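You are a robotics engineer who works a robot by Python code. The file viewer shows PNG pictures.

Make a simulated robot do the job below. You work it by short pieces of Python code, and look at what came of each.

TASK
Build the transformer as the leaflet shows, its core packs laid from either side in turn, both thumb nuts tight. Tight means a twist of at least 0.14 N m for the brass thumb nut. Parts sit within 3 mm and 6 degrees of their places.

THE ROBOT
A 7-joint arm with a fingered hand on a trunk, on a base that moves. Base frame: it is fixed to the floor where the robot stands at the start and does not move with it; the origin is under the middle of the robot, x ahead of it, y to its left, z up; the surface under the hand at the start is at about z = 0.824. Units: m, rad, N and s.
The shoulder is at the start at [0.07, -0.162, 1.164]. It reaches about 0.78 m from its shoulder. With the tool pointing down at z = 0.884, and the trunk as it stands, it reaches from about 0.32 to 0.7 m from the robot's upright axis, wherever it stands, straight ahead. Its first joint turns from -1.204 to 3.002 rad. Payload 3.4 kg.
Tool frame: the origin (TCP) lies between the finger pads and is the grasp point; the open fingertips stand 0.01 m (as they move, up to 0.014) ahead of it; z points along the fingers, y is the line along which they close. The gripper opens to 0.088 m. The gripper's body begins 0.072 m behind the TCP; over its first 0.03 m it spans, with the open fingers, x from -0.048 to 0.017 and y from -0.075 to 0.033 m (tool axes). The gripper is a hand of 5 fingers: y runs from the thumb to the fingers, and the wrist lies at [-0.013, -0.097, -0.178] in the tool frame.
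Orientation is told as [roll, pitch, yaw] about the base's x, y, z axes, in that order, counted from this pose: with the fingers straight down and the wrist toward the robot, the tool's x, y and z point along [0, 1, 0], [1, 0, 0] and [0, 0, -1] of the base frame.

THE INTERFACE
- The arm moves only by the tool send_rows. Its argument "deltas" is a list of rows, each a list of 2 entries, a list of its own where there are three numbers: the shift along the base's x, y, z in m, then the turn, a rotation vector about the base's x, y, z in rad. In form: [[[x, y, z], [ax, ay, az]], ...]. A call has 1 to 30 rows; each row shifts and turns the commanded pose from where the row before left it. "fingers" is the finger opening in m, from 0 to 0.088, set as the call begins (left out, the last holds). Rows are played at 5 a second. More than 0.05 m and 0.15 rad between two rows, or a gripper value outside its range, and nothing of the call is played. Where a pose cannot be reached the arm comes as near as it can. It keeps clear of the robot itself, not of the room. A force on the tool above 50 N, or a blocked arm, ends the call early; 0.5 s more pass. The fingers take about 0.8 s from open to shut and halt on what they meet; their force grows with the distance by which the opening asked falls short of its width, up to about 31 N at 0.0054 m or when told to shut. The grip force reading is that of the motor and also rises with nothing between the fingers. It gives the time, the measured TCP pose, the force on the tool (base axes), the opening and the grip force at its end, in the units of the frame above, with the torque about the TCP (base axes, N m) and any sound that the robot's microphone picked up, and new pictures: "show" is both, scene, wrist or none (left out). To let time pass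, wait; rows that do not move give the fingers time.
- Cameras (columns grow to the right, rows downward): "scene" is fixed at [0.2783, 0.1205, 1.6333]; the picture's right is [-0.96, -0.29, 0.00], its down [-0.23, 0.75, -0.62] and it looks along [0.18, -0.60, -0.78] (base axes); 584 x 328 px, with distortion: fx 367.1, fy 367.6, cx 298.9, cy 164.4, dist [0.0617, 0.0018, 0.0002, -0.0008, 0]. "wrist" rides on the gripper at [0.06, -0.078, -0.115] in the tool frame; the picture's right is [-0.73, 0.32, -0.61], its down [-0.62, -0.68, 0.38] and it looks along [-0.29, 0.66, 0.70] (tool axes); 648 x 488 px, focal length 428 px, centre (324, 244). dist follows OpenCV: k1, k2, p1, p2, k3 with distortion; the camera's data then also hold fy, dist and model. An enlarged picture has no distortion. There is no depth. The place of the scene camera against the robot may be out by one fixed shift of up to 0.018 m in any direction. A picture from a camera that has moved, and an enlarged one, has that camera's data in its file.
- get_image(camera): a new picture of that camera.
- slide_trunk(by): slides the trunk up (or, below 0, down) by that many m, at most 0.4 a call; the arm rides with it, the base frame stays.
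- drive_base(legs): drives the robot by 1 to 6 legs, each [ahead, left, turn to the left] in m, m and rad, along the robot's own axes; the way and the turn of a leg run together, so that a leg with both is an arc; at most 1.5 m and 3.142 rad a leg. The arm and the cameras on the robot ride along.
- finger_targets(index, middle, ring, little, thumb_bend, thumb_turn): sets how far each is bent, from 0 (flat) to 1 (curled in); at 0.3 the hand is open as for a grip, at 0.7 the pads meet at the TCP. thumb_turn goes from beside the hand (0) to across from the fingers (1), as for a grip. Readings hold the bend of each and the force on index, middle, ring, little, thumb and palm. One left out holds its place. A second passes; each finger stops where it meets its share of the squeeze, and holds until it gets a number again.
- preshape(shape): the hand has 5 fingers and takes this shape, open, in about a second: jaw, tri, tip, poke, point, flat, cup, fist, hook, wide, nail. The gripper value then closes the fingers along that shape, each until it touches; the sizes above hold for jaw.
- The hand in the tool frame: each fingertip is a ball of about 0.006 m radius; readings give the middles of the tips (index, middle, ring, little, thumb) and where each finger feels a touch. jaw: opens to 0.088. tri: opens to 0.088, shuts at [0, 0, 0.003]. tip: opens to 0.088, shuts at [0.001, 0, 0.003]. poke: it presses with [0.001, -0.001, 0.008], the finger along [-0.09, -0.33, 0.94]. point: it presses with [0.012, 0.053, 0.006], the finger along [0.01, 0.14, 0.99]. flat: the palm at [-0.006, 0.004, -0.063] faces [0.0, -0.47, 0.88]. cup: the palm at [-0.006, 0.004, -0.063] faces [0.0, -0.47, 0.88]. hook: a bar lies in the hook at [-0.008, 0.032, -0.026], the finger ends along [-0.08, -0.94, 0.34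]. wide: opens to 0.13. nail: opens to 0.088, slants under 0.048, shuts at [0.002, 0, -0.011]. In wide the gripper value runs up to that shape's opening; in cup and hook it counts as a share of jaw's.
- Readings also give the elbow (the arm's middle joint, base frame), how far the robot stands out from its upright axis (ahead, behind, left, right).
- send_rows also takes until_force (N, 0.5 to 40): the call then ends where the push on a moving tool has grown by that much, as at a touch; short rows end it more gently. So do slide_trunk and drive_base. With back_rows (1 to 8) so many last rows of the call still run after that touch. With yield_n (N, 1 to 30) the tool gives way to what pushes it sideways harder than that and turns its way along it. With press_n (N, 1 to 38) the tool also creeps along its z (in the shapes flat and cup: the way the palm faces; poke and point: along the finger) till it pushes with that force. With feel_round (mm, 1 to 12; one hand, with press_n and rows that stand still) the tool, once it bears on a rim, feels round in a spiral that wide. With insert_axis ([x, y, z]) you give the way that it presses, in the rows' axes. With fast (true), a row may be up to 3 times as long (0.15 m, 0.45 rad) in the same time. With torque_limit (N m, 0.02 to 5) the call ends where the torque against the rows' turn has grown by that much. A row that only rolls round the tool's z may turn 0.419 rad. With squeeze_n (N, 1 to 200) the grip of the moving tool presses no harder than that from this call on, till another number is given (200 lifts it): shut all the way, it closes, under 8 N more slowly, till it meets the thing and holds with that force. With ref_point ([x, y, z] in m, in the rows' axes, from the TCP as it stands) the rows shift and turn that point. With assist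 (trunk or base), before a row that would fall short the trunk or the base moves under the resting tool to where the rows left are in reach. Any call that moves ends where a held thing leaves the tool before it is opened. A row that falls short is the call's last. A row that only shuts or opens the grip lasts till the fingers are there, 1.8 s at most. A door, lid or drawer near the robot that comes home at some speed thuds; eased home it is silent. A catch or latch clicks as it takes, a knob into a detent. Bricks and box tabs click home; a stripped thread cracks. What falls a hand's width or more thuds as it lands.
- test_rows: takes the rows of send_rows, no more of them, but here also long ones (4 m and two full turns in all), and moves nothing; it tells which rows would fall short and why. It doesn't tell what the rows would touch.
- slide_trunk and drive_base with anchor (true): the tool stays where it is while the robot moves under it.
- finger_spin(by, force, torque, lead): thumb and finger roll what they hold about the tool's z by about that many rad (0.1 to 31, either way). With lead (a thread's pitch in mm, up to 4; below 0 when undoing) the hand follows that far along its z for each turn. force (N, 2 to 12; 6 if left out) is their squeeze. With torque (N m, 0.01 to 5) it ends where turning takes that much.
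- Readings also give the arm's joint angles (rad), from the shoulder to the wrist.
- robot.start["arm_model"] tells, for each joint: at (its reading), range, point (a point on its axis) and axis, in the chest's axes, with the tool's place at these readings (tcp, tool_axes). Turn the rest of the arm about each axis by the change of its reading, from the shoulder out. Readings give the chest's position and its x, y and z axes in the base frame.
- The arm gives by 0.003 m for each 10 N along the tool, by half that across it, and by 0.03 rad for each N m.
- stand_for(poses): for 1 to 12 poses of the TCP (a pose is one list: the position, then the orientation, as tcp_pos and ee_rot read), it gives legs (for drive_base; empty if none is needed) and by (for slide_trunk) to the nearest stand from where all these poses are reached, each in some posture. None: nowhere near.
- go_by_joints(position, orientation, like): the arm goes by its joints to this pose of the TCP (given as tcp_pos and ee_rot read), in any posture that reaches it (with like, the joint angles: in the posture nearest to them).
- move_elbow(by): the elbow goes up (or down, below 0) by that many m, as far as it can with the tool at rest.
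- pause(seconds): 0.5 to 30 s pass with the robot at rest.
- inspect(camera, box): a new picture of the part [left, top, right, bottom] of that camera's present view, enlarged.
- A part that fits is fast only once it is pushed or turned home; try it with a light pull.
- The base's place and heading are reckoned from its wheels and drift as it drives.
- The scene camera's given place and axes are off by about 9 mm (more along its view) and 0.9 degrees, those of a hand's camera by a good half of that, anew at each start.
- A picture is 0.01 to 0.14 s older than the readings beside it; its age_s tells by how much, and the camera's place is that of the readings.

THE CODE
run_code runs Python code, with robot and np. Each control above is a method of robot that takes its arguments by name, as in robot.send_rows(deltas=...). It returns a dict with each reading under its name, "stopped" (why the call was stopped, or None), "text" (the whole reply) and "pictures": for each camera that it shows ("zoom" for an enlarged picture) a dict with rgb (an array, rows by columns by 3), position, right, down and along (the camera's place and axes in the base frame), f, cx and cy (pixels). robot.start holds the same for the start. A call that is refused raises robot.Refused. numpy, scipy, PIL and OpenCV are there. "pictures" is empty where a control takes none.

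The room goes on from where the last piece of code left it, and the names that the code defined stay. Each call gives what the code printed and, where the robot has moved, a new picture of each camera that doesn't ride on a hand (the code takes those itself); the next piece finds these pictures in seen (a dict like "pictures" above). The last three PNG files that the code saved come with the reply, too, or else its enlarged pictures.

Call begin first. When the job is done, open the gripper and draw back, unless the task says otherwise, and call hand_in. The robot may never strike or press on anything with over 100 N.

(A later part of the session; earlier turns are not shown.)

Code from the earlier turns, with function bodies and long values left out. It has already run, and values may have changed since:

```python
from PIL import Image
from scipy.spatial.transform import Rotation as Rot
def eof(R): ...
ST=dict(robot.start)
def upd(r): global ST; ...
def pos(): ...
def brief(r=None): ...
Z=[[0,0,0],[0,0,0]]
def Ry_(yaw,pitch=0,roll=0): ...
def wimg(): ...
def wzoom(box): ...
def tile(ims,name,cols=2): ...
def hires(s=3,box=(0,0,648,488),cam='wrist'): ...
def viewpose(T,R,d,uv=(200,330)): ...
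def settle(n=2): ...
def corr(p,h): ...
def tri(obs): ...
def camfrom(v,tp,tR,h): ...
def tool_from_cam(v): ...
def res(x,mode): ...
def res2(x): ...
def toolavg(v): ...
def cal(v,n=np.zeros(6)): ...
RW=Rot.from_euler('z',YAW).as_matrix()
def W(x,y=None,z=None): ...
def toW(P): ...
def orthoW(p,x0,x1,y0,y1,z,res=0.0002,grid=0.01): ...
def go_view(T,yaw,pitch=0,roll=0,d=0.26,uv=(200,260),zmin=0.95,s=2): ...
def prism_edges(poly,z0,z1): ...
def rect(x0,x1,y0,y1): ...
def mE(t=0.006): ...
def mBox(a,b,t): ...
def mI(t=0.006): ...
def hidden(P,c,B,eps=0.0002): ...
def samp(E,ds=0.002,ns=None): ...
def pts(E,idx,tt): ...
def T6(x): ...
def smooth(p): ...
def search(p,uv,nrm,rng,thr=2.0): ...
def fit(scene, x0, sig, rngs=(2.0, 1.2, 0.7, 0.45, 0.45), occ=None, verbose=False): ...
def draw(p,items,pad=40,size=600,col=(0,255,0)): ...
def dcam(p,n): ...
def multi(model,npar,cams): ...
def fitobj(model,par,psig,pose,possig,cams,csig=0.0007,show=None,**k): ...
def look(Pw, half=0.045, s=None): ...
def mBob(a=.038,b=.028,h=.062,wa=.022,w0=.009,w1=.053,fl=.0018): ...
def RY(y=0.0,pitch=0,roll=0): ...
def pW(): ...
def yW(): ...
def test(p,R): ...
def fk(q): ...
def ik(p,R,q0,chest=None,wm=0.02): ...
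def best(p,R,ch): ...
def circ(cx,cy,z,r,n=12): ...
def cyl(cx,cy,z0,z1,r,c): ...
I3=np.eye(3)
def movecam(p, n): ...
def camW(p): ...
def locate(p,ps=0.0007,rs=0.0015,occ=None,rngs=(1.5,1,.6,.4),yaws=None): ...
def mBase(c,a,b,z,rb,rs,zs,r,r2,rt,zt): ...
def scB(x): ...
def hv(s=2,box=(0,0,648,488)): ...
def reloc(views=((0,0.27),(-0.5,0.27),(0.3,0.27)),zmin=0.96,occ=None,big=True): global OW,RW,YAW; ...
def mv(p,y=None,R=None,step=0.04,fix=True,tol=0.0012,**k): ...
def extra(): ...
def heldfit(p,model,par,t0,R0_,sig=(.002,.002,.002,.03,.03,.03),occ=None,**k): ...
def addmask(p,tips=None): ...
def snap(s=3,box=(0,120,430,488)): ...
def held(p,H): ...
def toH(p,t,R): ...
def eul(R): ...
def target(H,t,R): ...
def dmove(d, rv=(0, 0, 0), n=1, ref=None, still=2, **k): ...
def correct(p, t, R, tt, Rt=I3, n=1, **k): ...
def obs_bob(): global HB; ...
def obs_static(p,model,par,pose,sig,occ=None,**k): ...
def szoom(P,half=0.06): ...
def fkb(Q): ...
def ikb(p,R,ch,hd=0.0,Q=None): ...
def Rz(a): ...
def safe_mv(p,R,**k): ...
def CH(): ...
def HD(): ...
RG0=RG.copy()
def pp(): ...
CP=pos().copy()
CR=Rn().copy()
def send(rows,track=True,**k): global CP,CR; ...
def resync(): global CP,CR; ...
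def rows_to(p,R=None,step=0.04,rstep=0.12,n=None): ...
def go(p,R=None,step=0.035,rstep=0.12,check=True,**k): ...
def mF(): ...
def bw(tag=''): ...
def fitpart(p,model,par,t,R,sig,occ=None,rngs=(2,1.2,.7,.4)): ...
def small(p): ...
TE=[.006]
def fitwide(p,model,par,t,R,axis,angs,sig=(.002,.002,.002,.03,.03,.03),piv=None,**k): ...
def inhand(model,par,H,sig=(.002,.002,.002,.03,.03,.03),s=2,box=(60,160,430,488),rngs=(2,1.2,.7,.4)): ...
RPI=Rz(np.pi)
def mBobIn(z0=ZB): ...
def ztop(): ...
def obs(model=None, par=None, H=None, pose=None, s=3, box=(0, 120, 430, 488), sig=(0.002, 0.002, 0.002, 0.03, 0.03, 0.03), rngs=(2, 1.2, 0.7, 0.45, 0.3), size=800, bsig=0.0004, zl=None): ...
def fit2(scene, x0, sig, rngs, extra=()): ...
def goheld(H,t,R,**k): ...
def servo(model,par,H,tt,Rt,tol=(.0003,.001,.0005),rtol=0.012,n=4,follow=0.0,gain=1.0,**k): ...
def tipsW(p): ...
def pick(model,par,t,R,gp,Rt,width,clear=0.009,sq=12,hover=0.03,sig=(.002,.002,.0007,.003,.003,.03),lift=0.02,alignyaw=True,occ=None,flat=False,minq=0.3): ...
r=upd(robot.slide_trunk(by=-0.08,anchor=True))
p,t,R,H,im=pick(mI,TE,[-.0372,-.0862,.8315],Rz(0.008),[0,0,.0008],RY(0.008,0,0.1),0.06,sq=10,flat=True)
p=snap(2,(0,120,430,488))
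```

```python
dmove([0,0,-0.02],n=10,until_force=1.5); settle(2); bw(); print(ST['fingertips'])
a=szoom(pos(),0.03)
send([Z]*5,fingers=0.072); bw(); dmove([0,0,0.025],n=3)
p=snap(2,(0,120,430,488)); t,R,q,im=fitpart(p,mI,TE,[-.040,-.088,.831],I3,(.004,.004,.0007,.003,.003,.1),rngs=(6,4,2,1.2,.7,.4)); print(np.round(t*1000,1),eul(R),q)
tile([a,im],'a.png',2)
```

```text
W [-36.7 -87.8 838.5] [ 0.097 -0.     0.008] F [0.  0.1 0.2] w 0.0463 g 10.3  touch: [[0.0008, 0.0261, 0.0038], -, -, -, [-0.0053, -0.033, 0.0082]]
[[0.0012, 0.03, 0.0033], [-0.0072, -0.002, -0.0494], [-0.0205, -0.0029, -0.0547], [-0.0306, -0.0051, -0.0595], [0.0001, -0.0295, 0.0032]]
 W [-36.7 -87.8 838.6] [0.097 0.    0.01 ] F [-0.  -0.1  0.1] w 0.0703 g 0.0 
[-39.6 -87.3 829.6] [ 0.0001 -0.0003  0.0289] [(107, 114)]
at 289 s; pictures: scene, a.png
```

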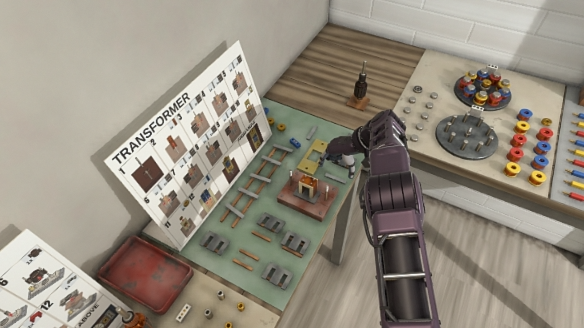

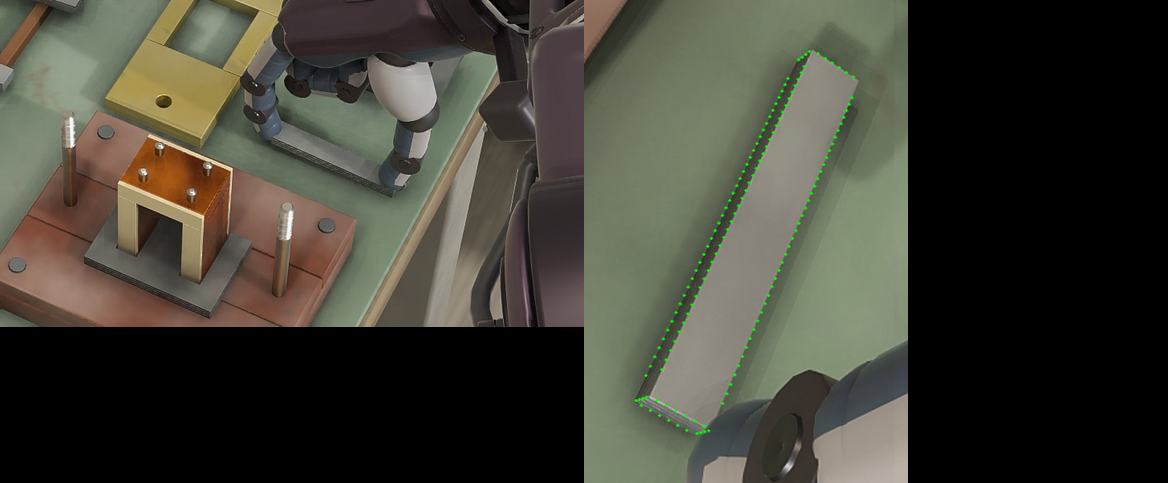

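```python
go([-.037,-.087,.95],RY(0,0,0.1)); go([.10,-.02,.96],RY(0,0,0.1)); go([.138,.0,.90],RY(0.06,0,0.1))
p=snap(2,(0,120,430,488)); t,R,q,im=fitpart(p,mI,TE,[.1385,.010,.8372],Rz(.08),(.004,.004,.0007,.003,.003,.1),rngs=(6,4,2,1.2,.7,.4)); print(np.round(t*1000,1),eul(R),q)
tile([small(p),im],'a.png',2)
```

```text
UNREACH [0.138 0.    0.9  ] would fall short: row 3 (row 3: joint 1 at its end (1 is at the shoulder); short by 0.025 m and 0.017 rad; no clear posture reaches the last pose from here; it does with the base 0.0 m ahead and -0.1 to the left; it does with the tool turned by [-0.419, -0.314, -0.035] rad about the base axes; with assist the robot looks for a place from which the rows are in reach)
Traceback (most recent call last):
  File "code68", line 2, in <module>
    go([-.037,-.087,.95],RY(0,0,0.1)); go([.10,-.02,.96],RY(0,0,0.1)); go([.138,.0,.90],RY(0.06,0,0.1))
                                                                       ~~^^^^^^^^^^^^^^^^^^^^^^^^^^^^^^
  File "code52", line 25, in go
    if 'every row' not in s: print('UNREACH',np.round(p,3),s); raise RuntimeError('unreachable')
                                                               ^^^^^^^^^^^^^^^^^^^^^^^^^^^^^^^^^
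RuntimeError: unreachable
at 292 s; pictures: scene
```

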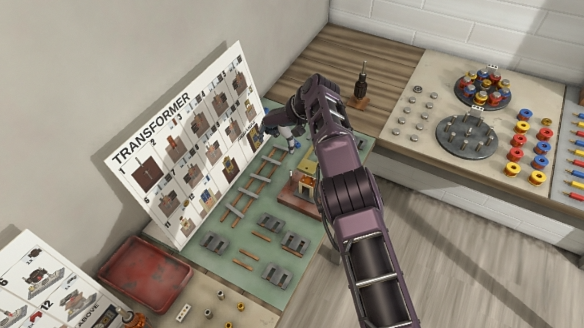

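```python
def setdown(model,par,H,tt,Rt,width,p=None,up=0.03,f=2.0):
    goheld(H,np.array(tt)+[0,0,.012],Rt,step=0.02)
    for k in range(3):
        p,t,R,H,im=inhand(model,par,H)
        g=np.array(tt)+[0,0,.0025]
        if np.linalg.norm(g-t)<0.0012 and Rot.from_matrix(Rt@R.T).magnitude()<0.03: break
        correct(p,t,R,g,Rt,n=3)
    r=dmove([0,0,-0.006],n=6,until_force=f); settle(2); bw('down')
    p,t,R,H,im=inhand(model,par,H)
    send([Z]*4,fingers=width+0.009); dmove([0,0,up],n=3)
    p=snap(2,(0,120,430,488)); t,R,q,im2=fitpart(p,model,par,tt,Rt,(.002,.002,.001,.003,.003,.03),rngs=(3,2,1.2,.7,.4)); print('lies at',np.round(t*1000,1),eul(R),q)
    return t,R,im2
def halfturn(src,dst,R0_=I3):
    go([src[0],src[1],.93],RY(0.7)); go([src[0],src[1],.90],RY(np.pi/2))
    p,t,R,H,im=pick(mE,TE,[src[0],src[1],.8374],R0_,[0,0,-.0025],RY(np.pi/2),0.04,clear=0.012,sq=12,lift=0.03)
    go([dst[0],dst[1],.88],RY(np.pi/4),rstep=0.1); go([dst[0],dst[1],.88],RY(0),rstep=0.1); go([dst[0],dst[1],.88],RY(-np.pi/2),rstep=0.1)
    p,t,R,H,im1=inhand(mE,TE,H,rngs=(3,2,1.2,.7,.4))
    t,R,im2=setdown(mE,TE,H,[dst[0],dst[1],.8374],RPI,0.04)
    go([dst[0],dst[1],.92],RY(-0.3))
    return t,R,[im,im1,im2]
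go([.03,.10,.97],RY(0)); print(ST['joint angles'])
r=upd(robot.slide_trunk(by=0.04,anchor=True)); resync()
tE1,RE1,ims=halfturn((-.0362,.2195),(-.036,.2185)); tile(ims,'b.png',3)
```

```text
[-0.26, 2.536, -1.267, 1.693, -2.049, -0.611, -1.688]
seen [-37.3 220.3 837.2] [-0.0015 -0.0024 -0.0022] [(203, 253)]
off [-1.1 -0.5 -2.1] [(155, 251)]
off [ 0.4  0.2 -0. ] [(152, 251)]
shut W [-37.6 220.6 838.3] [-0.002  0.002  1.572] F [-0.1  0.   0. ] w 0.0346 g 11.7  touch: [[0.0002, 0.0197, 0.0034], -, -, -, [-0.0001, -0.019, 0.0027]]
lifted W [-37.8 218.7 870.1] [-0.002  0.002  1.572] F [-0.1  0.1 -0.6] w 0.0346 g 11.9  touch: [[-0.0001, 0.02, 0.0032], -, -, -, [0.0001, -0.0197, 0.0024]]
[-0.0001, 0.0233, 0.003] [0.0002, -0.0248, 0.0014]
in hand [-0.9 -0.1  1.7] at [-37.1 219.6 868.1] [-0.0082  0.0027  0.0038] [(137, 251)]
UNREACH [-0.036  0.218  0.88 ] would fall short: row 8, 9, 10, 11, 12, 13, 14, 15, 16 (row 8: joint 2, 7 at its end (1 is at the shoulder); short by 0.002 m and 0.052 rad; another posture of the arm reaches the last pose; with assist the robot looks for a place from which the rows are in reach)
Traceback (most recent call last):
  File "code69", line 24, in <module>
    tE1,RE1,ims=halfturn((-.0362,.2195),(-.036,.2185)); tile(ims,'b.png',3)
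                ~~~~~~~~^^^^^^^^^^^^^^^^^^^^^^^^^^^^^^
  File "code69", line 17, in halfturn
    go([dst[0],dst[1],.88],RY(np.pi/4),rstep=0.1); go([dst[0],dst[1],.88],RY(0),rstep=0.1); go([dst[0],dst[1],.88],RY(-np.pi/2),rstep=0.1)
                                                                                            ~~^^^^^^^^^^^^^^^^^^^^^^^^^^^^^^^^^^^^^^^^^^^^
  File "code52", line 25, in go
    if 'every row' not in s: print('UNREACH',np.round(p,3),s); raise RuntimeError('unreachable')
                                                               ^^^^^^^^^^^^^^^^^^^^^^^^^^^^^^^^^
RuntimeError: unreachable
at 314 s; pictures: scene, 776_zoom.png, 777_zoom.png, 778_zoom.png
```

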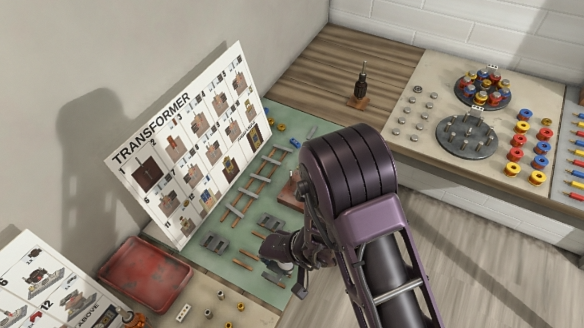

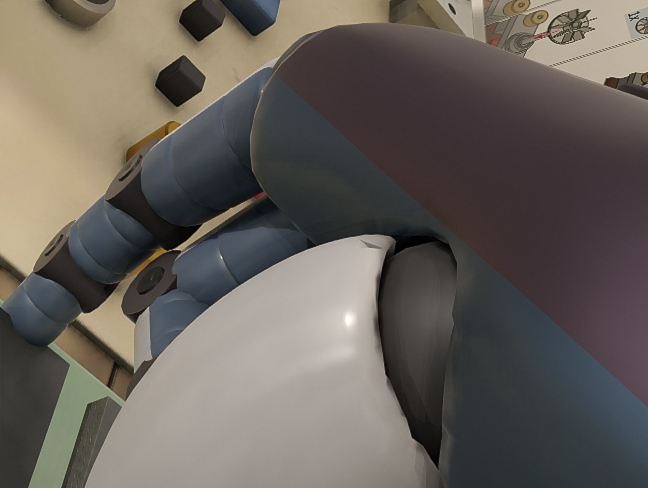

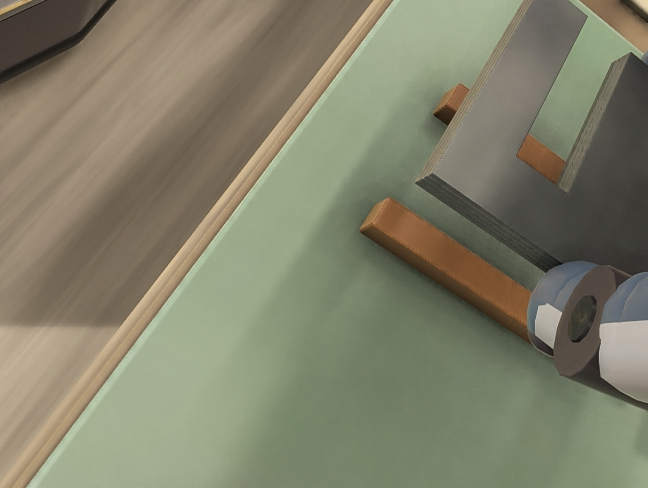

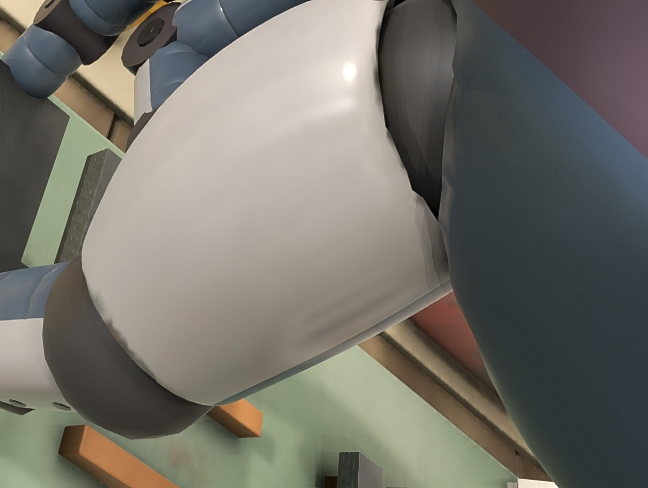

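```python
print(ST['joint angles'],ST['elbow'])
def reach_ok(p,R,rstep=0.1,step=0.035):
    s=robot.test_rows(deltas=rows_to(W(p),R,step,rstep))['text'].split('\nfingertips')[0]; return 'every row' in s,s
for i in range(3):
    r=upd(robot.move_elbow(by=-0.08)); print(ST['joint angles'],ST['elbow'])
    ok,s=reach_ok([-.036,.2185,.86],RY(-np.pi/2)); print(s)
    if ok: break
bw()
```

```text
[-0.407, 2.428, -1.045, 2.278, -0.782, -0.628, -3.028] [0.3065, -0.1085, 1.3189]
[-0.606, 2.522, -1.044, 2.278, -0.89, -0.784, -2.808] [0.3481, -0.0722, 1.3102]
would fall short: row 10, 12, 14, 16 (row 10: joint 2, 7 at its end (1 is at the shoulder); short by 0.002 m and 0.052 rad; another posture of the arm reaches the last pose; with assist the robot looks for a place from which the rows are in reach)
[-0.681, 2.557, -1.047, 2.278, -0.915, -0.848, -2.74] [0.3636, -0.0607, 1.307]
would fall short: row 10, 12, 14, 16 (row 10: joint 2, 7 at its end (1 is at the shoulder); short by 0.002 m and 0.052 rad; another posture of the arm reaches the last pose; with assist the robot looks for a place from which the rows are in reach)
[-0.681, 2.555, -1.047, 2.278, -0.913, -0.848, -2.74] [0.3624, -0.0589, 1.3022]
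would fall short: row 10, 12, 14, 16 (row 10: joint 2, 7 at its end (1 is at the shoulder); short by 0.002 m and 0.052 rad; another posture of the arm reaches the last pose; with assist the robot looks for a place from which the rows are in reach)
 W [-37.  219.3 879.3] [-0.003  0.002 -0.   ] F [-0.4 -0.2 -0.2] w 0.0337 g 11.8  touch: [[0.0002, 0.0197, 0.0034], -, -, -, [-0.0004, -0.0202, 0.0029]] out of reach, approached as far as the arm can: row 1
at 316 s; pictures: scene
```

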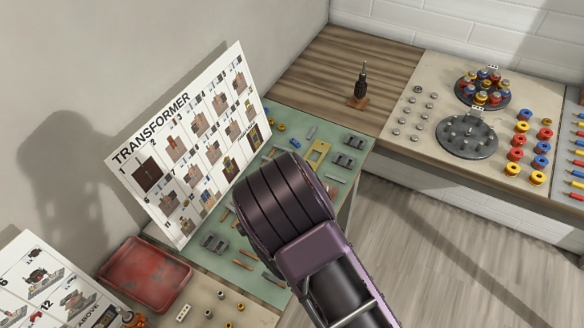

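```python
resync()
Rot_log=[]
for P_,y in [([-.02,.2185,.885],0.6),([.02,.2185,.885],1.1),([.044,.2185,.885],1.4)]:
    print(reach_ok(P_,RY(y))); go(P_,RY(y),rstep=0.1); print(ST['joint angles'],ST['elbow'])
print(ST['chest position'])
```

```text
(True, 'every row is in reach')
[-0.387, 2.37, -1.086, 2.002, -1.726, -0.67, -2.653] [0.3016, -0.1217, 1.3077]
(True, 'every row is in reach')
[-0.613, 2.325, -0.916, 1.621, -2.194, -0.956, -2.485] [0.3403, -0.118, 1.2731]
(True, 'every row is in reach')
[-0.777, 2.299, -0.789, 1.372, -2.361, -1.155, -2.503] [0.3629, -0.1175, 1.2457]
[0.0352, 0.2048, 1.1239]
at 321 s; pictures: scene
```

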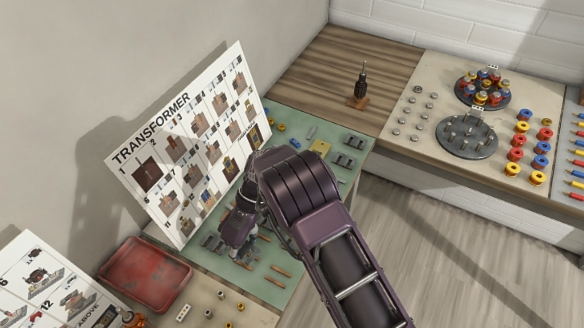

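```python
r=upd(robot.slide_trunk(by=0.035,anchor=True)); resync(); print(ST['joint angles'],ST['elbow'],ST['chest position'])
go([.044,.2185,.885],RY(0.7),rstep=0.12); print(ST['joint angles'],ST['elbow'])
for y in (0.7,0.3,0): 
    q,m=ikb(W(.044,.2185,.885),RY(y),CH(),HD()); print(y,np.round(q,2),round(m,2))
r=upd(robot.move_elbow(by=-0.04)); print(ST['joint angles'],ST['elbow'])
```

```text
[-0.878, 2.234, -0.695, 1.33, -2.36, -1.112, -2.527] [0.3665, -0.1221, 1.2541] [0.0358, 0.2062, 1.156]
[-0.618, 2.251, -0.826, 1.693, -1.904, -0.665, -2.449] [0.3368, -0.1339, 1.2918]
0.7 [-0.3   2.07 -0.83  1.69 -2.37 -0.42 -2.15] 0.49
0.3 [ 0.22  1.96 -1.04  1.87 -2.06  0.11 -2.32] 0.61
0 [ 0.75  1.87 -1.34  1.97 -2.31  0.54 -1.97] 0.55
[-1.089, 2.539, -0.979, 1.696, -1.464, -1.183, -2.519] [0.4186, -0.0486, 1.2534]
at 326 s; pictures: scene
```

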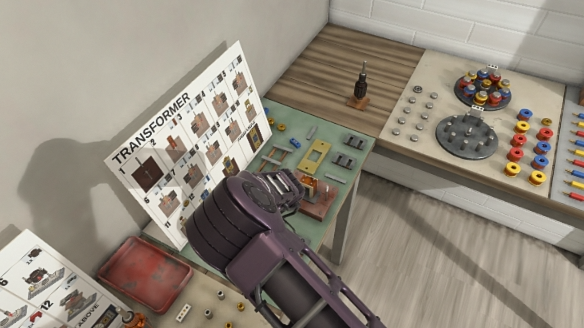

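```python
r=upd(robot.move_elbow(by=0.08)); print(ST['joint angles'],ST['elbow'],r['stopped'])
def selfmotion(q1,P=None,R=None):
    # joint angles with the same tool pose and the given first joint, followed from the present ones
    q=np.array(ST['joint angles'],float); a0,b0,_,_=fkb(q[None]); n=int(abs(q1-q[0])/0.03)+1
    for v in np.linspace(q[0],q1,n+1)[1:]:
        q[0]=v
        for it in range(6):
            a,b,J,_=fkb(q[None]); e=np.r_[a0[0]-a[0],0.3*Rot.from_matrix(b0[0]@b[0].T).as_rotvec()]; J=J[0][:,1:]
            q[1:]+=np.linalg.solve(J.T@J+1e-6*np.eye(6),J.T@e)
    return q
def swing(q1,step=0.3):
    while abs(q1-ST['joint angles'][0])>0.05:
        q0=np.array(ST['joint angles']); q=selfmotion(q0[0]+np.clip(q1-q0[0],-step,step))
        A=fkb(np.linspace(q0,q,9))[0]; dev=np.linalg.norm(A-A[0],axis=1).max(); m=np.minimum(q-RG0[:,0],RG0[:,1]-q).min()
        if dev>0.012 or m<0.01: print('no swing',dev,m,np.round(q,2)); break
        r=upd(robot.go_by_joints(position=list(CP),orientation=list(eof(CR)),like=list(q))); print(ST['joint angles'],np.round(dev,4),r['stopped'])
        if abs(ST['joint angles'][0]-q0[0])<0.03: break
    settle(1)
resync(); go([.044,.2185,.92],RY(0.7))
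swing(0.2); bw(); print(ST['elbow'])
```

```text
[-0.766, 2.344, -0.855, 1.696, -1.744, -0.815, -2.508] [0.3633, -0.1065, 1.2859] None
[-0.358, 2.241, -0.883, 1.733, -2.196, -0.545, -2.229] 0.0044 None
[-0.07, 2.108, -0.908, 1.731, -2.759, -0.391, -1.794] 0.0051 None
no swing 0.002652200444885202 -0.48196171821141043 [ 0.2   2.02 -0.99  1.73 -3.34 -0.37 -1.3 ]
 W [ 43.4 217.1 918.8] [0.001 0.003 0.704] F [ 0.2 -0.5 -0.6] w 0.0337 g 12.1  touch: [[0.0009, 0.0205, 0.0029], -, -, -, [0.0, -0.02, 0.0023]]
[0.2573, -0.1795, 1.2915]
at 331 s; pictures: scene
```

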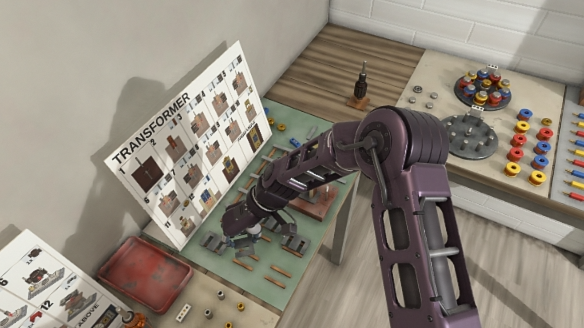

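```python
import traceback
def blank(): Image.fromarray(np.zeros((8,8,3),np.uint8)).save('z.png')
blank()
go([.044,.2185,.90],RY(0),rstep=0.1); print(ST['joint angles'],ST['elbow'])
go([.044,.2185,.88],RY(-np.pi/2),rstep=0.1); print(ST['joint angles'],ST['elbow'])
H=(np.array([-0.0009,-0.0001,0.0017]),RY(np.pi/2).T@RW)
p,t,R,H,im1=inhand(mE,TE,H,rngs=(3,2,1.2,.7,.4))
print(reach_ok([-.036,.2185,.84],RY(-np.pi/2)))
ok,_=reach_ok([-.036,.2185,.84],RY(-np.pi/2))
dst=[-.036,.2185,.8374] if ok else [.044,.2185,.8374]
tE1,RE1,im2=setdown(mE,TE,H,dst,RPI,0.04); print(ST['joint angles'])
tile([im1,im2],'b.png',2)
```

```text
[0.344, 1.976, -1.044, 1.995, -2.368, 0.422, -1.766] [0.2156, -0.214, 1.2555]
[-0.74, 2.023, 0.031, 1.798, -1.787, 1.307, -0.532] [0.3378, -0.1587, 1.238]
in hand [-1.1  0.2  1.8] at [ 42.6 218.3 876.8] [-0.0035  0.0288 -3.1406] [(136, 251)]
(True, 'every row is in reach')
in hand [-0.9  0.2  1.5] at [-37.  215.5 849.8] [-0.0059  0.0024  3.1385] [(134, 251)]
in hand [-0.6  0.3  1.3] at [-35.5 220.9 839.8] [-0.0135  0.0058  3.1299] [(142, 251)]
in hand [-0.6  0.3  1.3] at [-36.1 217.3 838.9] [ 0.0102 -0.0037 -3.1366] [(139, 251)]
down W [-33.9 220.1 838.4] [-0.036 -0.016 -1.56 ] F [ 0.1 -0.  -0.3] w 0.0335 g 12.1  touch: [[-0.0007, 0.0204, 0.003], -, -, -, [0.001, -0.0202, 0.0023]]
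in hand [-0.5  0.1  1.2] at [-34.5 220.4 837.4] [-0.0015  0.002   3.1263] [(140, 251)]
lies at [-34.5 220.3 837.9] [-0.0005 -0.0008 -3.1402] [(207, 251)]
[-0.639, 2.128, -0.253, 2.091, -1.841, 1.171, -0.276]
at 348 s; pictures: scene, z.png, b.png
```

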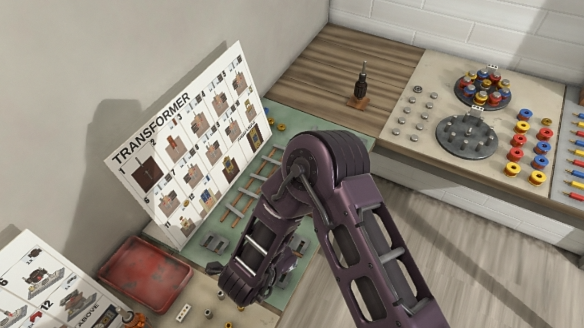

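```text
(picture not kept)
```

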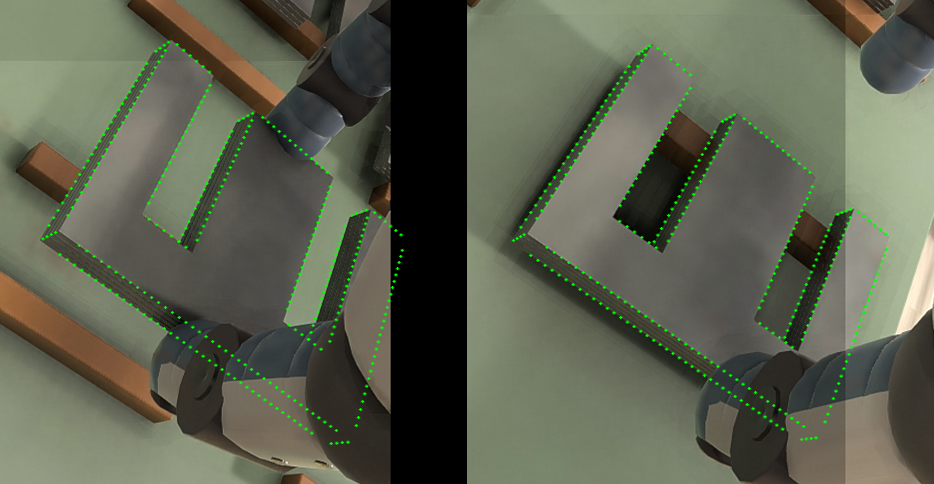

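```python
blank()
ST0=(.044,.2185)
def to_plus():
    go([*ST0,.92],RY(-0.6),rstep=0.1); go([*ST0,.92],RY(0.0),rstep=0.1); print(ST['joint angles'])
    go([*ST0,.92],RY(0.7),rstep=0.1); go([*ST0,.92],RY(np.pi/2),rstep=0.1); print(ST['joint angles'])
def to_minus():
    go([*ST0,.92],RY(0.7),rstep=0.1); print(ST['joint angles']); swing(-0.12)
    go([*ST0,.90],RY(0),rstep=0.1); print(ST['joint angles'])
    go([*ST0,.88],RY(-np.pi/2),rstep=0.1); print(ST['joint angles'])
def correct(p,t,R,tt,Rt=I3,n=1,gain=0.75,**k):
    rv=Rot.from_matrix(Rt@R.T).as_rotvec(); d=np.array(tt)-t
    d=np.where(np.abs(d)<0.004,d*gain,d-np.sign(d)*0.004*(1-gain))
    return dmove(d,rv*gain,n=n,ref=t-p['tW'],**k)
go([-.03,.2185,.92],RY(-np.pi/2)); to_plus()
print(reach_ok([.134,.219,.838],RY(np.pi/2)))
go([.134,.219,.90],RY(np.pi/2))
p,t,R,H,im=pick(mE,TE,[.134,.2185,.8374],I3,[0,0,-.0025],RY(np.pi/2),0.04,clear=0.012,sq=12,lift=0.03); print(ST['joint angles'])
go([.09,.2185,.89],RY(np.pi/2)); to_minus()
p,t,R,H,im1=inhand(mE,TE,H,rngs=(3,2,1.2,.7,.4))
tE2,RE2,im2=setdown(mE,TE,H,[*ST0,.8374],RPI,0.04)
tile([im,im1,im2],'b.png',3)
```

```text
[0.056, 2.115, -0.895, 2.005, -2.564, 0.291, -1.428]
[-0.74, 2.204, -0.653, 1.267, -2.642, -1.192, -2.44]
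(False, 'would fall short: row 3, 4 (row 3: joint 1, 5 at its end (1 is at the shoulder); short by 0.026 m and 0.0 rad; no clear posture reaches the last pose from here; it does with the base 0.0 m ahead and -0.1 to the left; it does with the tool turned by [-0.105, -0.506, 0.0] rad about the base axes; with assist the robot looks for a place from which the rows are in reach)')
UNREACH [0.134 0.219 0.9  ] would fall short: row 3 (row 3: joint 1, 6 at its end (1 is at the shoulder); short by 0.026 m and 0.0 rad; no clear posture reaches the last pose from here; it does with the base 0.1 m ahead and 0.0 to the left; it does with the tool turned by [-0.209, -0.14, 0.0] rad about the base axes; with assist the robot looks for a place from which the rows are in reach)
Traceback (most recent call last):
  File "code75", line 17, in <module>
    go([.134,.219,.90],RY(np.pi/2))
    ~~^^^^^^^^^^^^^^^^^^^^^^^^^^^^^
  File "code52", line 25, in go
    if 'every row' not in s: print('UNREACH',np.round(p,3),s); raise RuntimeError('unreachable')
                                                               ^^^^^^^^^^^^^^^^^^^^^^^^^^^^^^^^^
RuntimeError: unreachable
at 357 s; pictures: scene, z.png
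```

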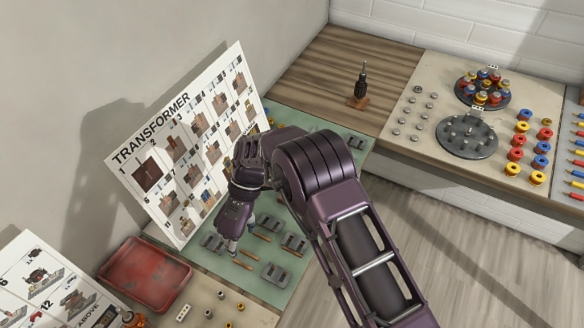

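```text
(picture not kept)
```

```python
blank()
go([*ST0,.92],RY(0.7),rstep=0.1); swing(-0.12); go([*ST0,.92],RY(0),rstep=0.1); print(ST['joint angles'])
go([.12,.218,.90],RY(0))
p,t,R,H,im=pick(mE,TE,[.134,.2185,.8374],I3,[0,-.002,-.0025],RY(0),0.06,clear=0.009,sq=12,lift=0.03); print(ST['joint angles'])
t,R,im2=setdown(mE,TE,H,[*ST0,.8374],I3,0.06)
go([*ST0,.92],RY(0.0)); go([*ST0,.92],RY(0.7),rstep=0.1); go([*ST0,.92],RY(np.pi/2),rstep=0.1); print(ST['joint angles'])
p,t,R,H,im=pick(mE,TE,t,I3,[0,0,-.0025],RY(np.pi/2),0.04,clear=0.012,sq=12,lift=0.03)
to_minus()
p,t,R,H,im1=inhand(mE,TE,H,rngs=(3,2,1.2,.7,.4))
tE2,RE2,im3=setdown(mE,TE,H,[*ST0,.8374],RPI,0.04)
tile([im2,im3],'b.png',2)
```

```text
[-0.134, 2.126, -0.892, 1.726, -2.628, -0.41, -1.902] 0.0048 None
[0.284, 2.03, -0.986, 2.007, -2.328, 0.4, -1.765]
seen [132.3 219.2 837.4] [ 0.0005 -0.0034 -0.0001] [(225, 261)]
off [ 1.2  1.5 -1.9] [(210, 260)]
off [-0.2 -0.6  0.4] [(195, 260)]
shut W [133.9 219.  838.6] [ 0.001  0.    -0.001] F [ 0.1  0.1 -0.2] w 0.0551 g 12.1  touch: [[-0.0004, 0.0302, 0.0031], -, -, -, [0.0, -0.0299, 0.0035]]
lifted W [133.7 218.6 868.2] [ 0.001  0.    -0.001] F [-0.   0.4 -0.8] w 0.0551 g 11.6  touch: [[0.0001, 0.0297, 0.0032], -, -, -, [0.0005, -0.0302, 0.003]]
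[0.0001, 0.0327, 0.0026] [-0.0003, -0.0344, 0.0034]
in hand [0.7 0.5 0.8] at [134.2 219.  867.3] [ 0.001  -0.0085 -0.0023] [(172, 260)]
[-0.183, 1.719, -0.374, 1.585, -1.99, 0.489, -2.257]
in hand [0.7 0.5 0.8] at [ 44.2 218.3 848.5] [ 0.0052 -0.0019 -0.0005] [(175, 260)]
in hand [0.7 0.5 0.7] at [ 43.9 218.2 842.6] [ 0.0074 -0.0017 -0.0015] [(184, 260)]
in hand [0.7 0.5 0.8] at [ 43.7 220.3 839.4] [-0.0002  0.0011  0.008 ] [(183, 260)]
down W [ 44.2 217.2 838.2] [-0.007  0.011 -0.001] F [-0.2  0.2 -0.2] w 0.0547 g 12.1  touch: [[-0.001, 0.03, 0.0034], -, -, -, [0.0001, -0.0301, 0.0023]]
in hand [0.7 0.5 0.6] at [ 45.3 217.5 838.1] [-0.0035 -0.0016 -0.0023] [(189, 260)]
lies at [ 43.9 216.8 837.9] [-0.0002 -0.0029 -0.0038] [(231, 261)]
[-0.724, 2.22, -0.681, 1.279, -2.62, -1.203, -2.456]
seen [ 43.5 217.4 838. ] [-0.0013 -0.0025 -0.0068] [(199, 251)]
off [-0.5  1.3 -2. ] [(148, 251)]
off [ 0.8 -0.3 -0.1] [(150, 251)]
off [-0.1 -0.3  0.5] [(143, 251)]
off [ 0.2 -1.  -1. ] [(149, 251)]
shut W [ 44.5 218.7 839. ] [-0.    -0.004  1.568] F [ 0.3 -0.1 -0. ] w 0.034 g 12.1  touch: [[0.0004, 0.0203, 0.0027], -, -, -, [0.0001, -0.0197, 0.0021]]
lifted W [ 44.7 216.8 869. ] [-0.    -0.004  1.568] F [-0.1 -0.1 -0.6] w 0.034 g 12.4  touch: [[-0.0004, 0.0201, 0.0024], -, -, -, [0.0, -0.0197, 0.0032]]
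[0.0003, 0.0227, 0.003] [-0.0002, -0.0241, 0.0018]
in hand [-0.5  0.1  2. ] at [ 44.5 216.9 867.3] [-0.0018  0.0014 -0.0035] [(136, 251)]
[-0.401, 2.281, -0.894, 1.742, -2.11, -0.588, -2.279]
[-0.143, 2.159, -0.899, 1.737, -2.576, -0.429, -1.934] 0.0046 None
[0.284, 2.002, -1.007, 1.997, -2.402, 0.396, -1.716]
[-0.702, 2.023, 0.021, 1.801, -1.772, 1.326, -0.548]
in hand [-1.3  0.5  2.1] at [ 42.5 218.4 878.7] [-0.0099  0.0028 -3.1204] [(131, 251)]
in hand [-0.5  0.2  1.9] at [ 45.2 219.9 849.9] [0.0013 0.0111 3.1144] [(135, 251)]
in hand [-0.5  0.2  1.8] at [ 44.6 217.3 840.9] [-0.0006  0.0087  3.1274] [(137, 251)]
in hand [-0.4  0.1  1.8] at [ 43.8 220.1 840.2] [0.0004 0.0007 3.1337] [(139, 251)]
down W [ 44.5 217.6 839. ] [-0.018 -0.003 -1.562] F [-0.1  0.4  0.3] w 0.0334 g 12.1  touch: [[-0.0003, 0.0193, 0.0031], -, -, -, [0.0004, -0.0199, 0.0038]]
in hand [-0.5  0.2  1.6] at [ 43.8 217.6 837.4] [-0.0028  0.0024 -3.1415] [(140, 251)]
lies at [ 43.9 218.5 837.5] [-0.0009 -0.0008 -3.1388] [(203, 253)]
at 419 s; pictures: scene, z.png, b.png
```

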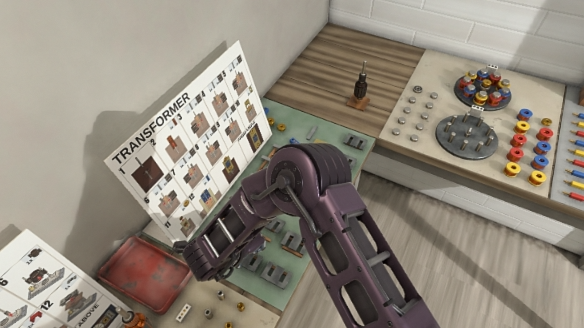

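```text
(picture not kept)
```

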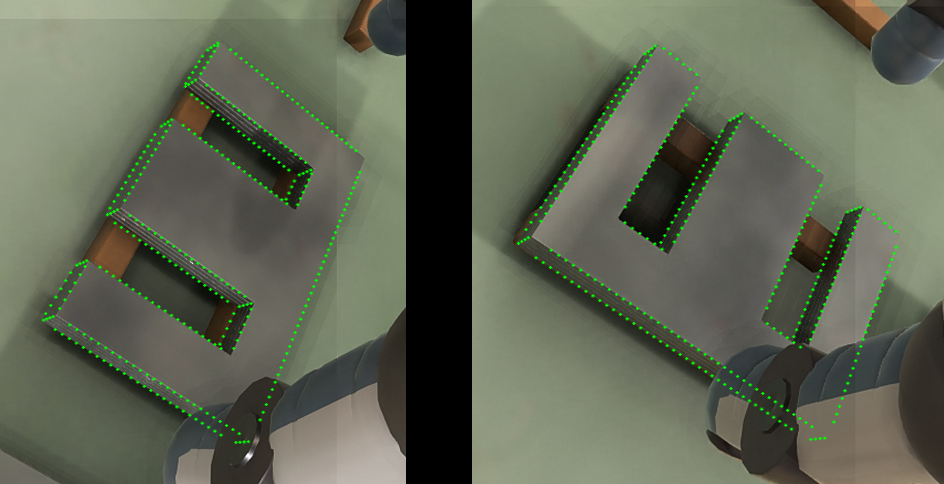

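```python
blank()
go([*ST0,.92],RY(-np.pi/2)); go([.0,.17,.92],RY(0),rstep=0.1); go([-.01,.125,.90],RY(0)); print(ST['joint angles'])
p=snap(2,(0,0,648,488))
t5,R5,q,im=fitwide(p,mE,TE,[-.0335,.130,.8374],I3,(1,0,0),[0,0.1,0.2,.3],sig=(.002,.002,.002,.05,.01,.03),rngs=(3,2,1.2,.7,.4)); print(np.round(t5*1000,1),eul(R5),q)
t4,R4,q,im2=fitwide(p,mE,TE,[.044,.112,.836],Rz(0.03),(1,0,0),[0.1,0.15,0.2,.25],sig=(.002,.002,.002,.05,.01,.03),rngs=(3,2,1.2,.7,.4)); print(np.round(t4*1000,1),eul(R4),q)
tile([small(p),im,im2],'b.png',3)
for y in (1.57,-1.57): print(round(ikb(W(-.035,.141,.838),RY(y),CH(),HD())[1],2))
```

```text
[0.494, 2.122, -1.438, 1.897, -2.644, 0.07, -1.604]
[-34.6 130.  837.2] [ 0.0038 -0.0061  0.0005] [(185, 263)]
[ 44.3 110.5 834.6] [ 0.2294 -0.0049  0.0037] [(227, 259)]
0.22
0.47
at 425 s; pictures: scene, z.png, b.png
```

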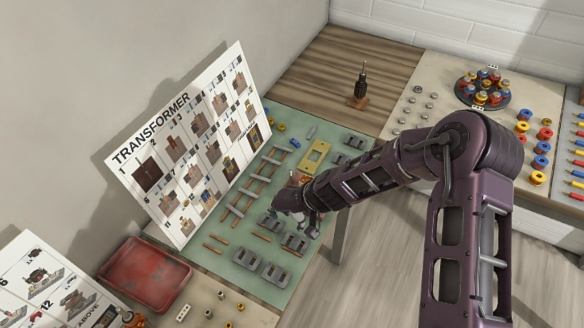

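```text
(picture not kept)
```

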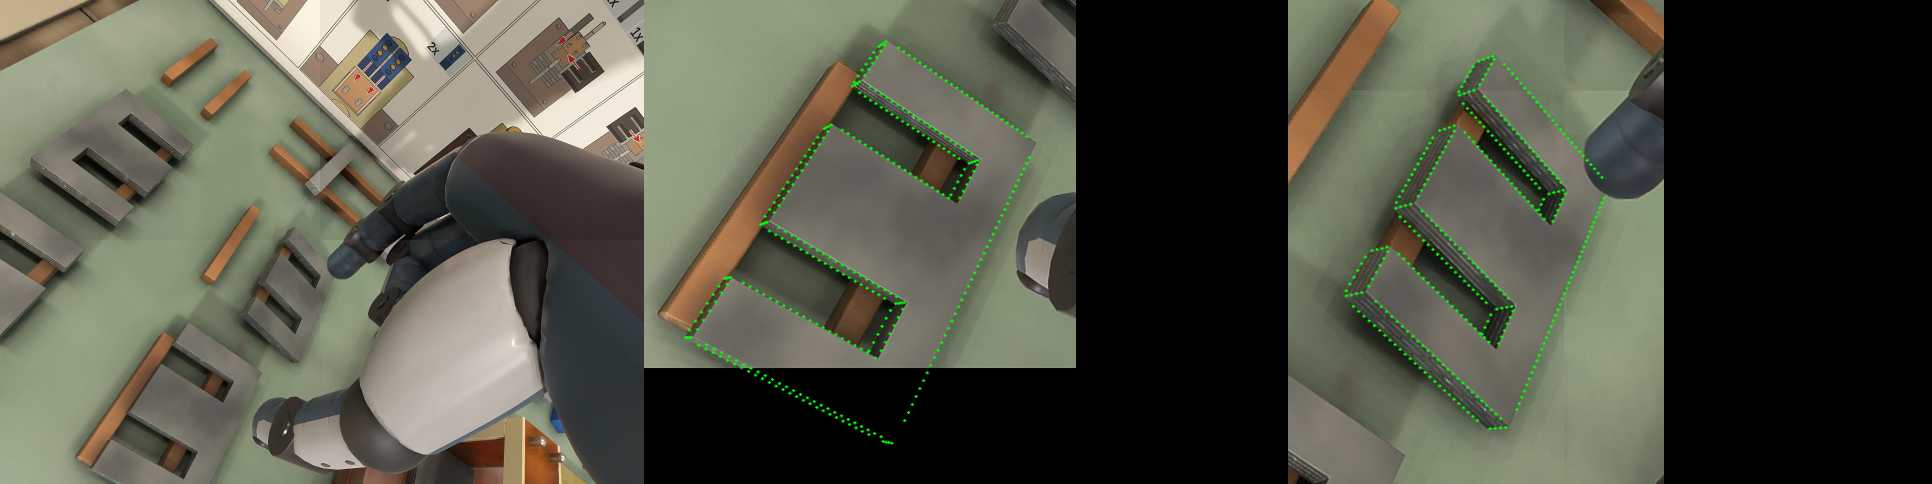

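```python
blank()
p,t,R,H,im=pick(mE,TE,t5,I3,[0,-.002,-.0025],RY(0),0.06,clear=0.009,sq=12,lift=0.014)
t,R,im2=setdown(mE,TE,H,[-.035,.141,.8374],I3,0.06)
go([-.03,.15,.92],RY(0.0)); go([*ST0,.92],RY(0.0)); print(ST['joint angles']); go([*ST0,.92],RY(0.7),rstep=0.1); go([*ST0,.92],RY(np.pi/2),rstep=0.1); print(ST['joint angles'])
go([-.035,.141,.92],RY(np.pi/2))
p,t,R,H,im=pick(mE,TE,t,I3,[0,0,-.0025],RY(np.pi/2),0.04,clear=0.012,sq=12,lift=0.03)
go([-.035,.15,.92],RY(np.pi/2)); go([*ST0,.92],RY(np.pi/2)); to_minus()
p,t,R,H,im1=inhand(mE,TE,H,rngs=(3,2,1.2,.7,.4))
go([-.035,.141,.88],RY(-np.pi/2))
tE5,RE5,im3=setdown(mE,TE,H,[-.035,.141,.8374],RPI,0.04)
go([-.03,.15,.92],RY(-np.pi/2)); go([-.02,.15,.95],RY(0),rstep=0.1); print(ST['joint angles'])
tile([im2,im3],'b.png',2)
```

```text
seen [-35.6 131.  836.8] [-0.0009 -0.002  -0.0009] [(217, 260)]
off [ 1.7  1.  -3.1] [(212, 260)]
off [-0.3 -1.   0.7] [(198, 260)]
off [-0.1  0.3 -0.2] [(196, 260)]
shut W [-35.1 129.7 837.9] [-0.002 -0.002 -0.002] F [ 0.   0.  -0.1] w 0.0545 g 12.8  touch: [[0.0003, 0.03, 0.0034], -, -, -, [-0.0009, -0.0299, 0.0031]]
lifted W [-33.6 128.6 853.2] [-0.004  0.    -0.002] F [-0.  -0.1 -0.4] w 0.0545 g 12.1  touch: [[-0.0004, 0.0299, 0.0034], -, -, -, [-0.0007, -0.0303, 0.0026]]
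[-0.0001, 0.0328, 0.0026] [-0.0001, -0.034, 0.003]
in hand [1.8 0.  1.3] at [-33.8 130.3 851.2] [-0.0229 -0.0053  0.0006] [(178, 260)]
in hand [1.8 0.  1.4] at [-35.4 141.  848.9] [ 0.004   0.0014 -0.0005] [(168, 260)]
in hand [ 1.8 -0.   1.3] at [-33.7 140.9 842.3] [ 0.004   0.0059 -0.0006] [(174, 260)]
in hand [ 1.8 -0.   1.3] at [-35.  140.6 839.9] [-0.0019 -0.0011 -0.0002] [(171, 260)]
down W [-34.9 139.  838.3] [ 0.014  0.    -0.001] F [-0.3  0.1  0.5] w 0.0539 g 11.3  touch: [[0.0002, 0.0302, 0.0032], -, -, -, [-0.0013, -0.0301, 0.0026]]
in hand [ 1.7 -0.1  1.1] at [-35.1 140.4 837.7] [-0.005  -0.0055  0.0232] [(178, 260)]
lies at [-35.7 141.5 836.6] [-0.0005 -0.002   0.0129] [(213, 261)]
[0.553, 1.974, -1.117, 2.014, -2.182, 0.522, -1.998]
[-0.717, 2.194, -0.653, 1.272, -2.66, -1.185, -2.435]
seen [-36.2 141.3 837.7] [-0.001  -0.0028  0.0104] [(207, 253)]
off [-0.3  1.5 -3.1] [(157, 251)]
off [ 0.6 -0.4  0.5] [(147, 251)]
shut W [-35.8 142.2 836.9] [-0.001 -0.002  1.579] F [-0.1  0.   0. ] w 0.0338 g 11.8  touch: [[0.0007, 0.0191, 0.0035], -, -, -, [0.0004, -0.0198, 0.0022]]
lifted W [-37.4 141.1 867. ] [-0.001  0.     1.579] F [-0.   0.3 -0.9] w 0.0338 g 12.6  touch: [[-0.0004, 0.0204, 0.0025], -, -, -, [0.0, -0.0202, 0.0018]]
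[0.0, 0.0233, 0.0032] [-0.0002, -0.0243, 0.0015]
in hand [-0.7  0.1 -0.1] at [-37.  141.2 866.9] [-0.0011  0.0053  0.0149] [(136, 251)]
[-0.44, 2.283, -0.885, 1.731, -2.072, -0.606, -2.304]
[-0.161, 2.145, -0.89, 1.731, -2.559, -0.422, -1.953] 0.0052 None
[0.309, 1.979, -1.028, 1.991, -2.403, 0.408, -1.73]
[1.693, 1.309, -2.354, 1.67, -2.021, 1.433, -0.548]
in hand [-1.3 -0.1  0.4] at [ 42.8 219.  877.2] [-0.0002  0.0189 -3.1251] [(129, 251)]
UNREACH [-0.035  0.141  0.88 ] would fall short: row 2, 3, 4 (row 2: joint 3, 6 at its end (1 is at the shoulder); short by 0.019 m and 0.0 rad; another posture of the arm reaches the last pose; with assist the robot looks for a place from which the rows are in reach)
Traceback (most recent call last):
  File "code78", line 10, in <module>
    go([-.035,.141,.88],RY(-np.pi/2))
    ~~^^^^^^^^^^^^^^^^^^^^^^^^^^^^^^^
  File "code52", line 25, in go
    if 'every row' not in s: print('UNREACH',np.round(p,3),s); raise RuntimeError('unreachable')
                                                               ^^^^^^^^^^^^^^^^^^^^^^^^^^^^^^^^^
RuntimeError: unreachable
at 474 s; pictures: scene, z.png
```

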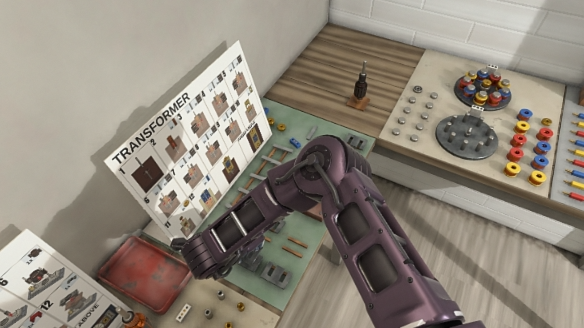

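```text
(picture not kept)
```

```python
blank()
print(ST['elbow'])
go([*ST0,.89],RY(-0.6),rstep=0.1); print(ST['joint angles'],ST['elbow'])
go([-.035,.141,.89],RY(-0.6)); print(ST['joint angles'],ST['elbow'])
print(reach_ok([-.035,.141,.838],RY(-np.pi/2)))
print(ikb(W(-.035,.141,.838),RY(-np.pi/2),CH(),HD()))
```

```text
[0.331, -0.1805, 1.2213]
[1.721, 1.667, -2.304, 1.948, -2.566, 1.082, -1.319] [0.2353, -0.2241, 1.2075]
[1.574, 2.028, -2.19, 2.047, -2.658, 0.929, -1.497] [0.127, -0.2354, 1.2116]
(True, 'every row is in reach')
(array([ 0.92862326, -0.01692633,  1.75754794,  1.79074184, -1.06475572, -0.92041852,  0.26977099]), np.float64(0.38450367171974575))
at 478 s; pictures: scene, z.png
```

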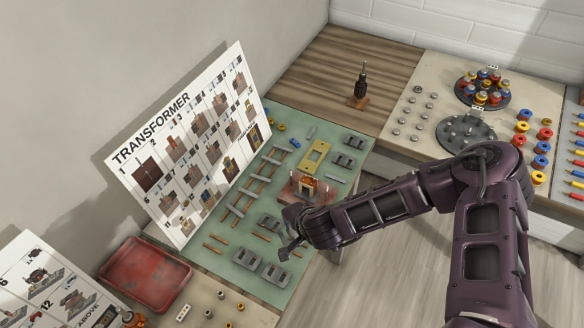

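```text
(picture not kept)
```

```python
blank()
go([-.035,.141,.87],RY(-np.pi/2),rstep=0.1); print(ST['joint angles'])
p,t,R,H,im1=inhand(mE,TE,H,rngs=(3,2,1.2,.7,.4))
tE5,RE5,im3=setdown(mE,TE,H,[-.035,.141,.8374],RPI,0.04)
go([-.03,.15,.92],RY(-np.pi/2)); go([-.02,.15,.96],RY(0),rstep=0.1); print(ST['joint angles'])
tile([im3],'b.png',1)
K={'E2L':((.044,.22,.84),RY(0,0,-.45)),'E1L':((-.035,.22,.84),RY(0,0,-.25)),'E5':((-.035,.141,.84),RY(0)),'L.7':((0,.02,.86),RY(0,0,-.65)),'L.45':((0,.02,.87),RY(0,0,-.45)),'R':((0,-.03,.86),RY(0,0,.15)),'I1L':((.143,.125,.84),RY(-.2,0,-.65)),'I2L':((.14,.066,.84),RY(0,0,-.45)),'I3':((.14,.01,.84),RY(0,0,.1)),'I4':((.14,-.055,.84),RY(0)),'I5':((.14,-.11,.84),RY(0)),'E6':((-.038,-.15,.84),RY(0,0,.1)),'E7':((-.038,-.23,.84),RY(0))}
print(list(K))
for x_,y_,hd in [(0.0,0.05,0),(0.0,0.1,0),(0.03,0.1,0),(0.0,0.0,0),(0.03,0.1,-.2),(0.0,0.05,.15)]:
    for dz in (-0.12,-0.04):
        ch=np.array([x_,y_,1.163+dz]); print(x_,y_,hd,dz,[round(float(ikb(W(p_),R,ch,hd)[1]),2) for p_,R in K.values()])
```

```text
[1.623, 1.674, -2.297, 1.876, -2.265, 1.436, -0.627]
in hand [-1.   0.5  0.7] at [-36.1 140.4 869.2] [-0.0092  0.0241 -3.1199] [(130, 251)]
in hand [-0.7  0.3  0.4] at [-34.5 141.8 849.2] [ 0.0012 -0.0014  3.1293] [(136, 251)]
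in hand [-0.7  0.2  0.3] at [-34.1 140.3 839.9] [-0.0021 -0.0002  3.1399] [(139, 251)]
down W [-34.3 140.4 838. ] [-0.03  -0.011 -1.58 ] F [-0.7  0.4  0.1] w 0.0333 g 12.0  touch: [[0.0006, 0.0202, 0.0033], -, -, -, [0.0022, -0.0195, 0.0035]]
in hand [-0.   0.   0.1] at [-34.4 140.6 838. ] [-0.0023  0.0018  3.1117] [(138, 251)]
lies at [-34.4 141.  837.5] [-0.0005 -0.0005  3.0986] [(199, 251)]
[0.531, 2.131, -1.445, 2.014, -2.765, 0.183, -1.496]
['E2L', 'E1L', 'E5', 'L.7', 'L.45', 'R', 'I1L', 'I2L', 'I3', 'I4', 'I5', 'E6', 'E7']
0.0 0.05 0 -0.12 [0.11, 0.13, 0.16, 0.3, 0.35, 0.41, 0.11, 0.33, 0.35, 0.35, 0.31, 0.4, 0.46]
0.0 0.05 0 -0.04 [0.11, 0.06, 0.23, 0.25, 0.32, 0.5, 0.15, 0.42, 0.36, 0.38, 0.37, 0.54, 0.39]
0.0 0.1 0 -0.12 [0.12, 0.16, 0.26, 0.41, 0.47, 0.39, 0.15, 0.42, 0.33, 0.31, -1.0, 0.44, 0.23]
0.0 0.1 0 -0.04 [0.13, 0.11, 0.33, 0.2, 0.35, 0.47, 0.25, 0.49, 0.35, 0.39, -1.0, 0.38, 0.21]
0.03 0.1 0 -0.12 [0.14, 0.04, 0.16, 0.31, 0.37, 0.41, 0.1, 0.36, 0.34, 0.33, 0.27, 0.44, 0.43]
0.03 0.1 0 -0.04 [0.08, 0.13, 0.24, 0.14, 0.31, 0.5, 0.15, 0.46, 0.34, 0.35, 0.17, 0.51, 0.2]
0.0 0.0 0 -0.12 [0.13, 0.12, 0.09, 0.19, 0.25, 0.53, 0.08, 0.26, 0.43, 0.37, 0.35, 0.42, 0.4]
0.0 0.0 0 -0.04 [0.11, 0.07, 0.17, 0.17, 0.3, 0.59, 0.11, 0.33, 0.52, 0.38, 0.37, 0.57, 0.55]
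0.03 0.1 -0.2 -0.12 [0.17, 0.16, 0.25, 0.34, 0.45, 0.34, 0.2, 0.42, -0.02, 0.31, -1.0, 0.32, 0.24]
0.03 0.1 -0.2 -0.04 [0.16, 0.13, 0.32, 0.16, 0.33, 0.35, 0.22, 0.48, 0.35, 0.38, -1.0, 0.28, 0.22]
0.0 0.05 0.15 -0.12 [0.13, 0.05, 0.1, 0.25, 0.29, 0.43, 0.1, 0.36, 0.37, 0.36, 0.32, 0.42, 0.53]
0.0 0.05 0.15 -0.04 [0.05, 0.13, 0.18, 0.18, 0.29, 0.54, 0.21, 0.4, 0.36, 0.37, 0.35, 0.59, 0.61]
at 493 s; pictures: scene, z.png, b.png
```

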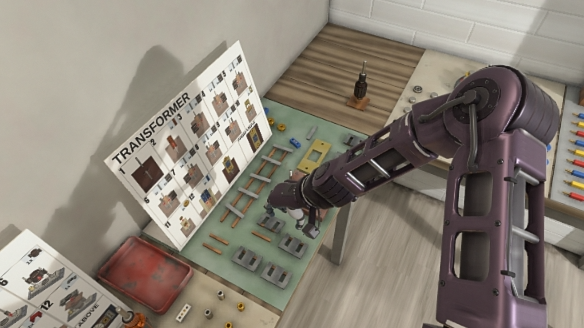

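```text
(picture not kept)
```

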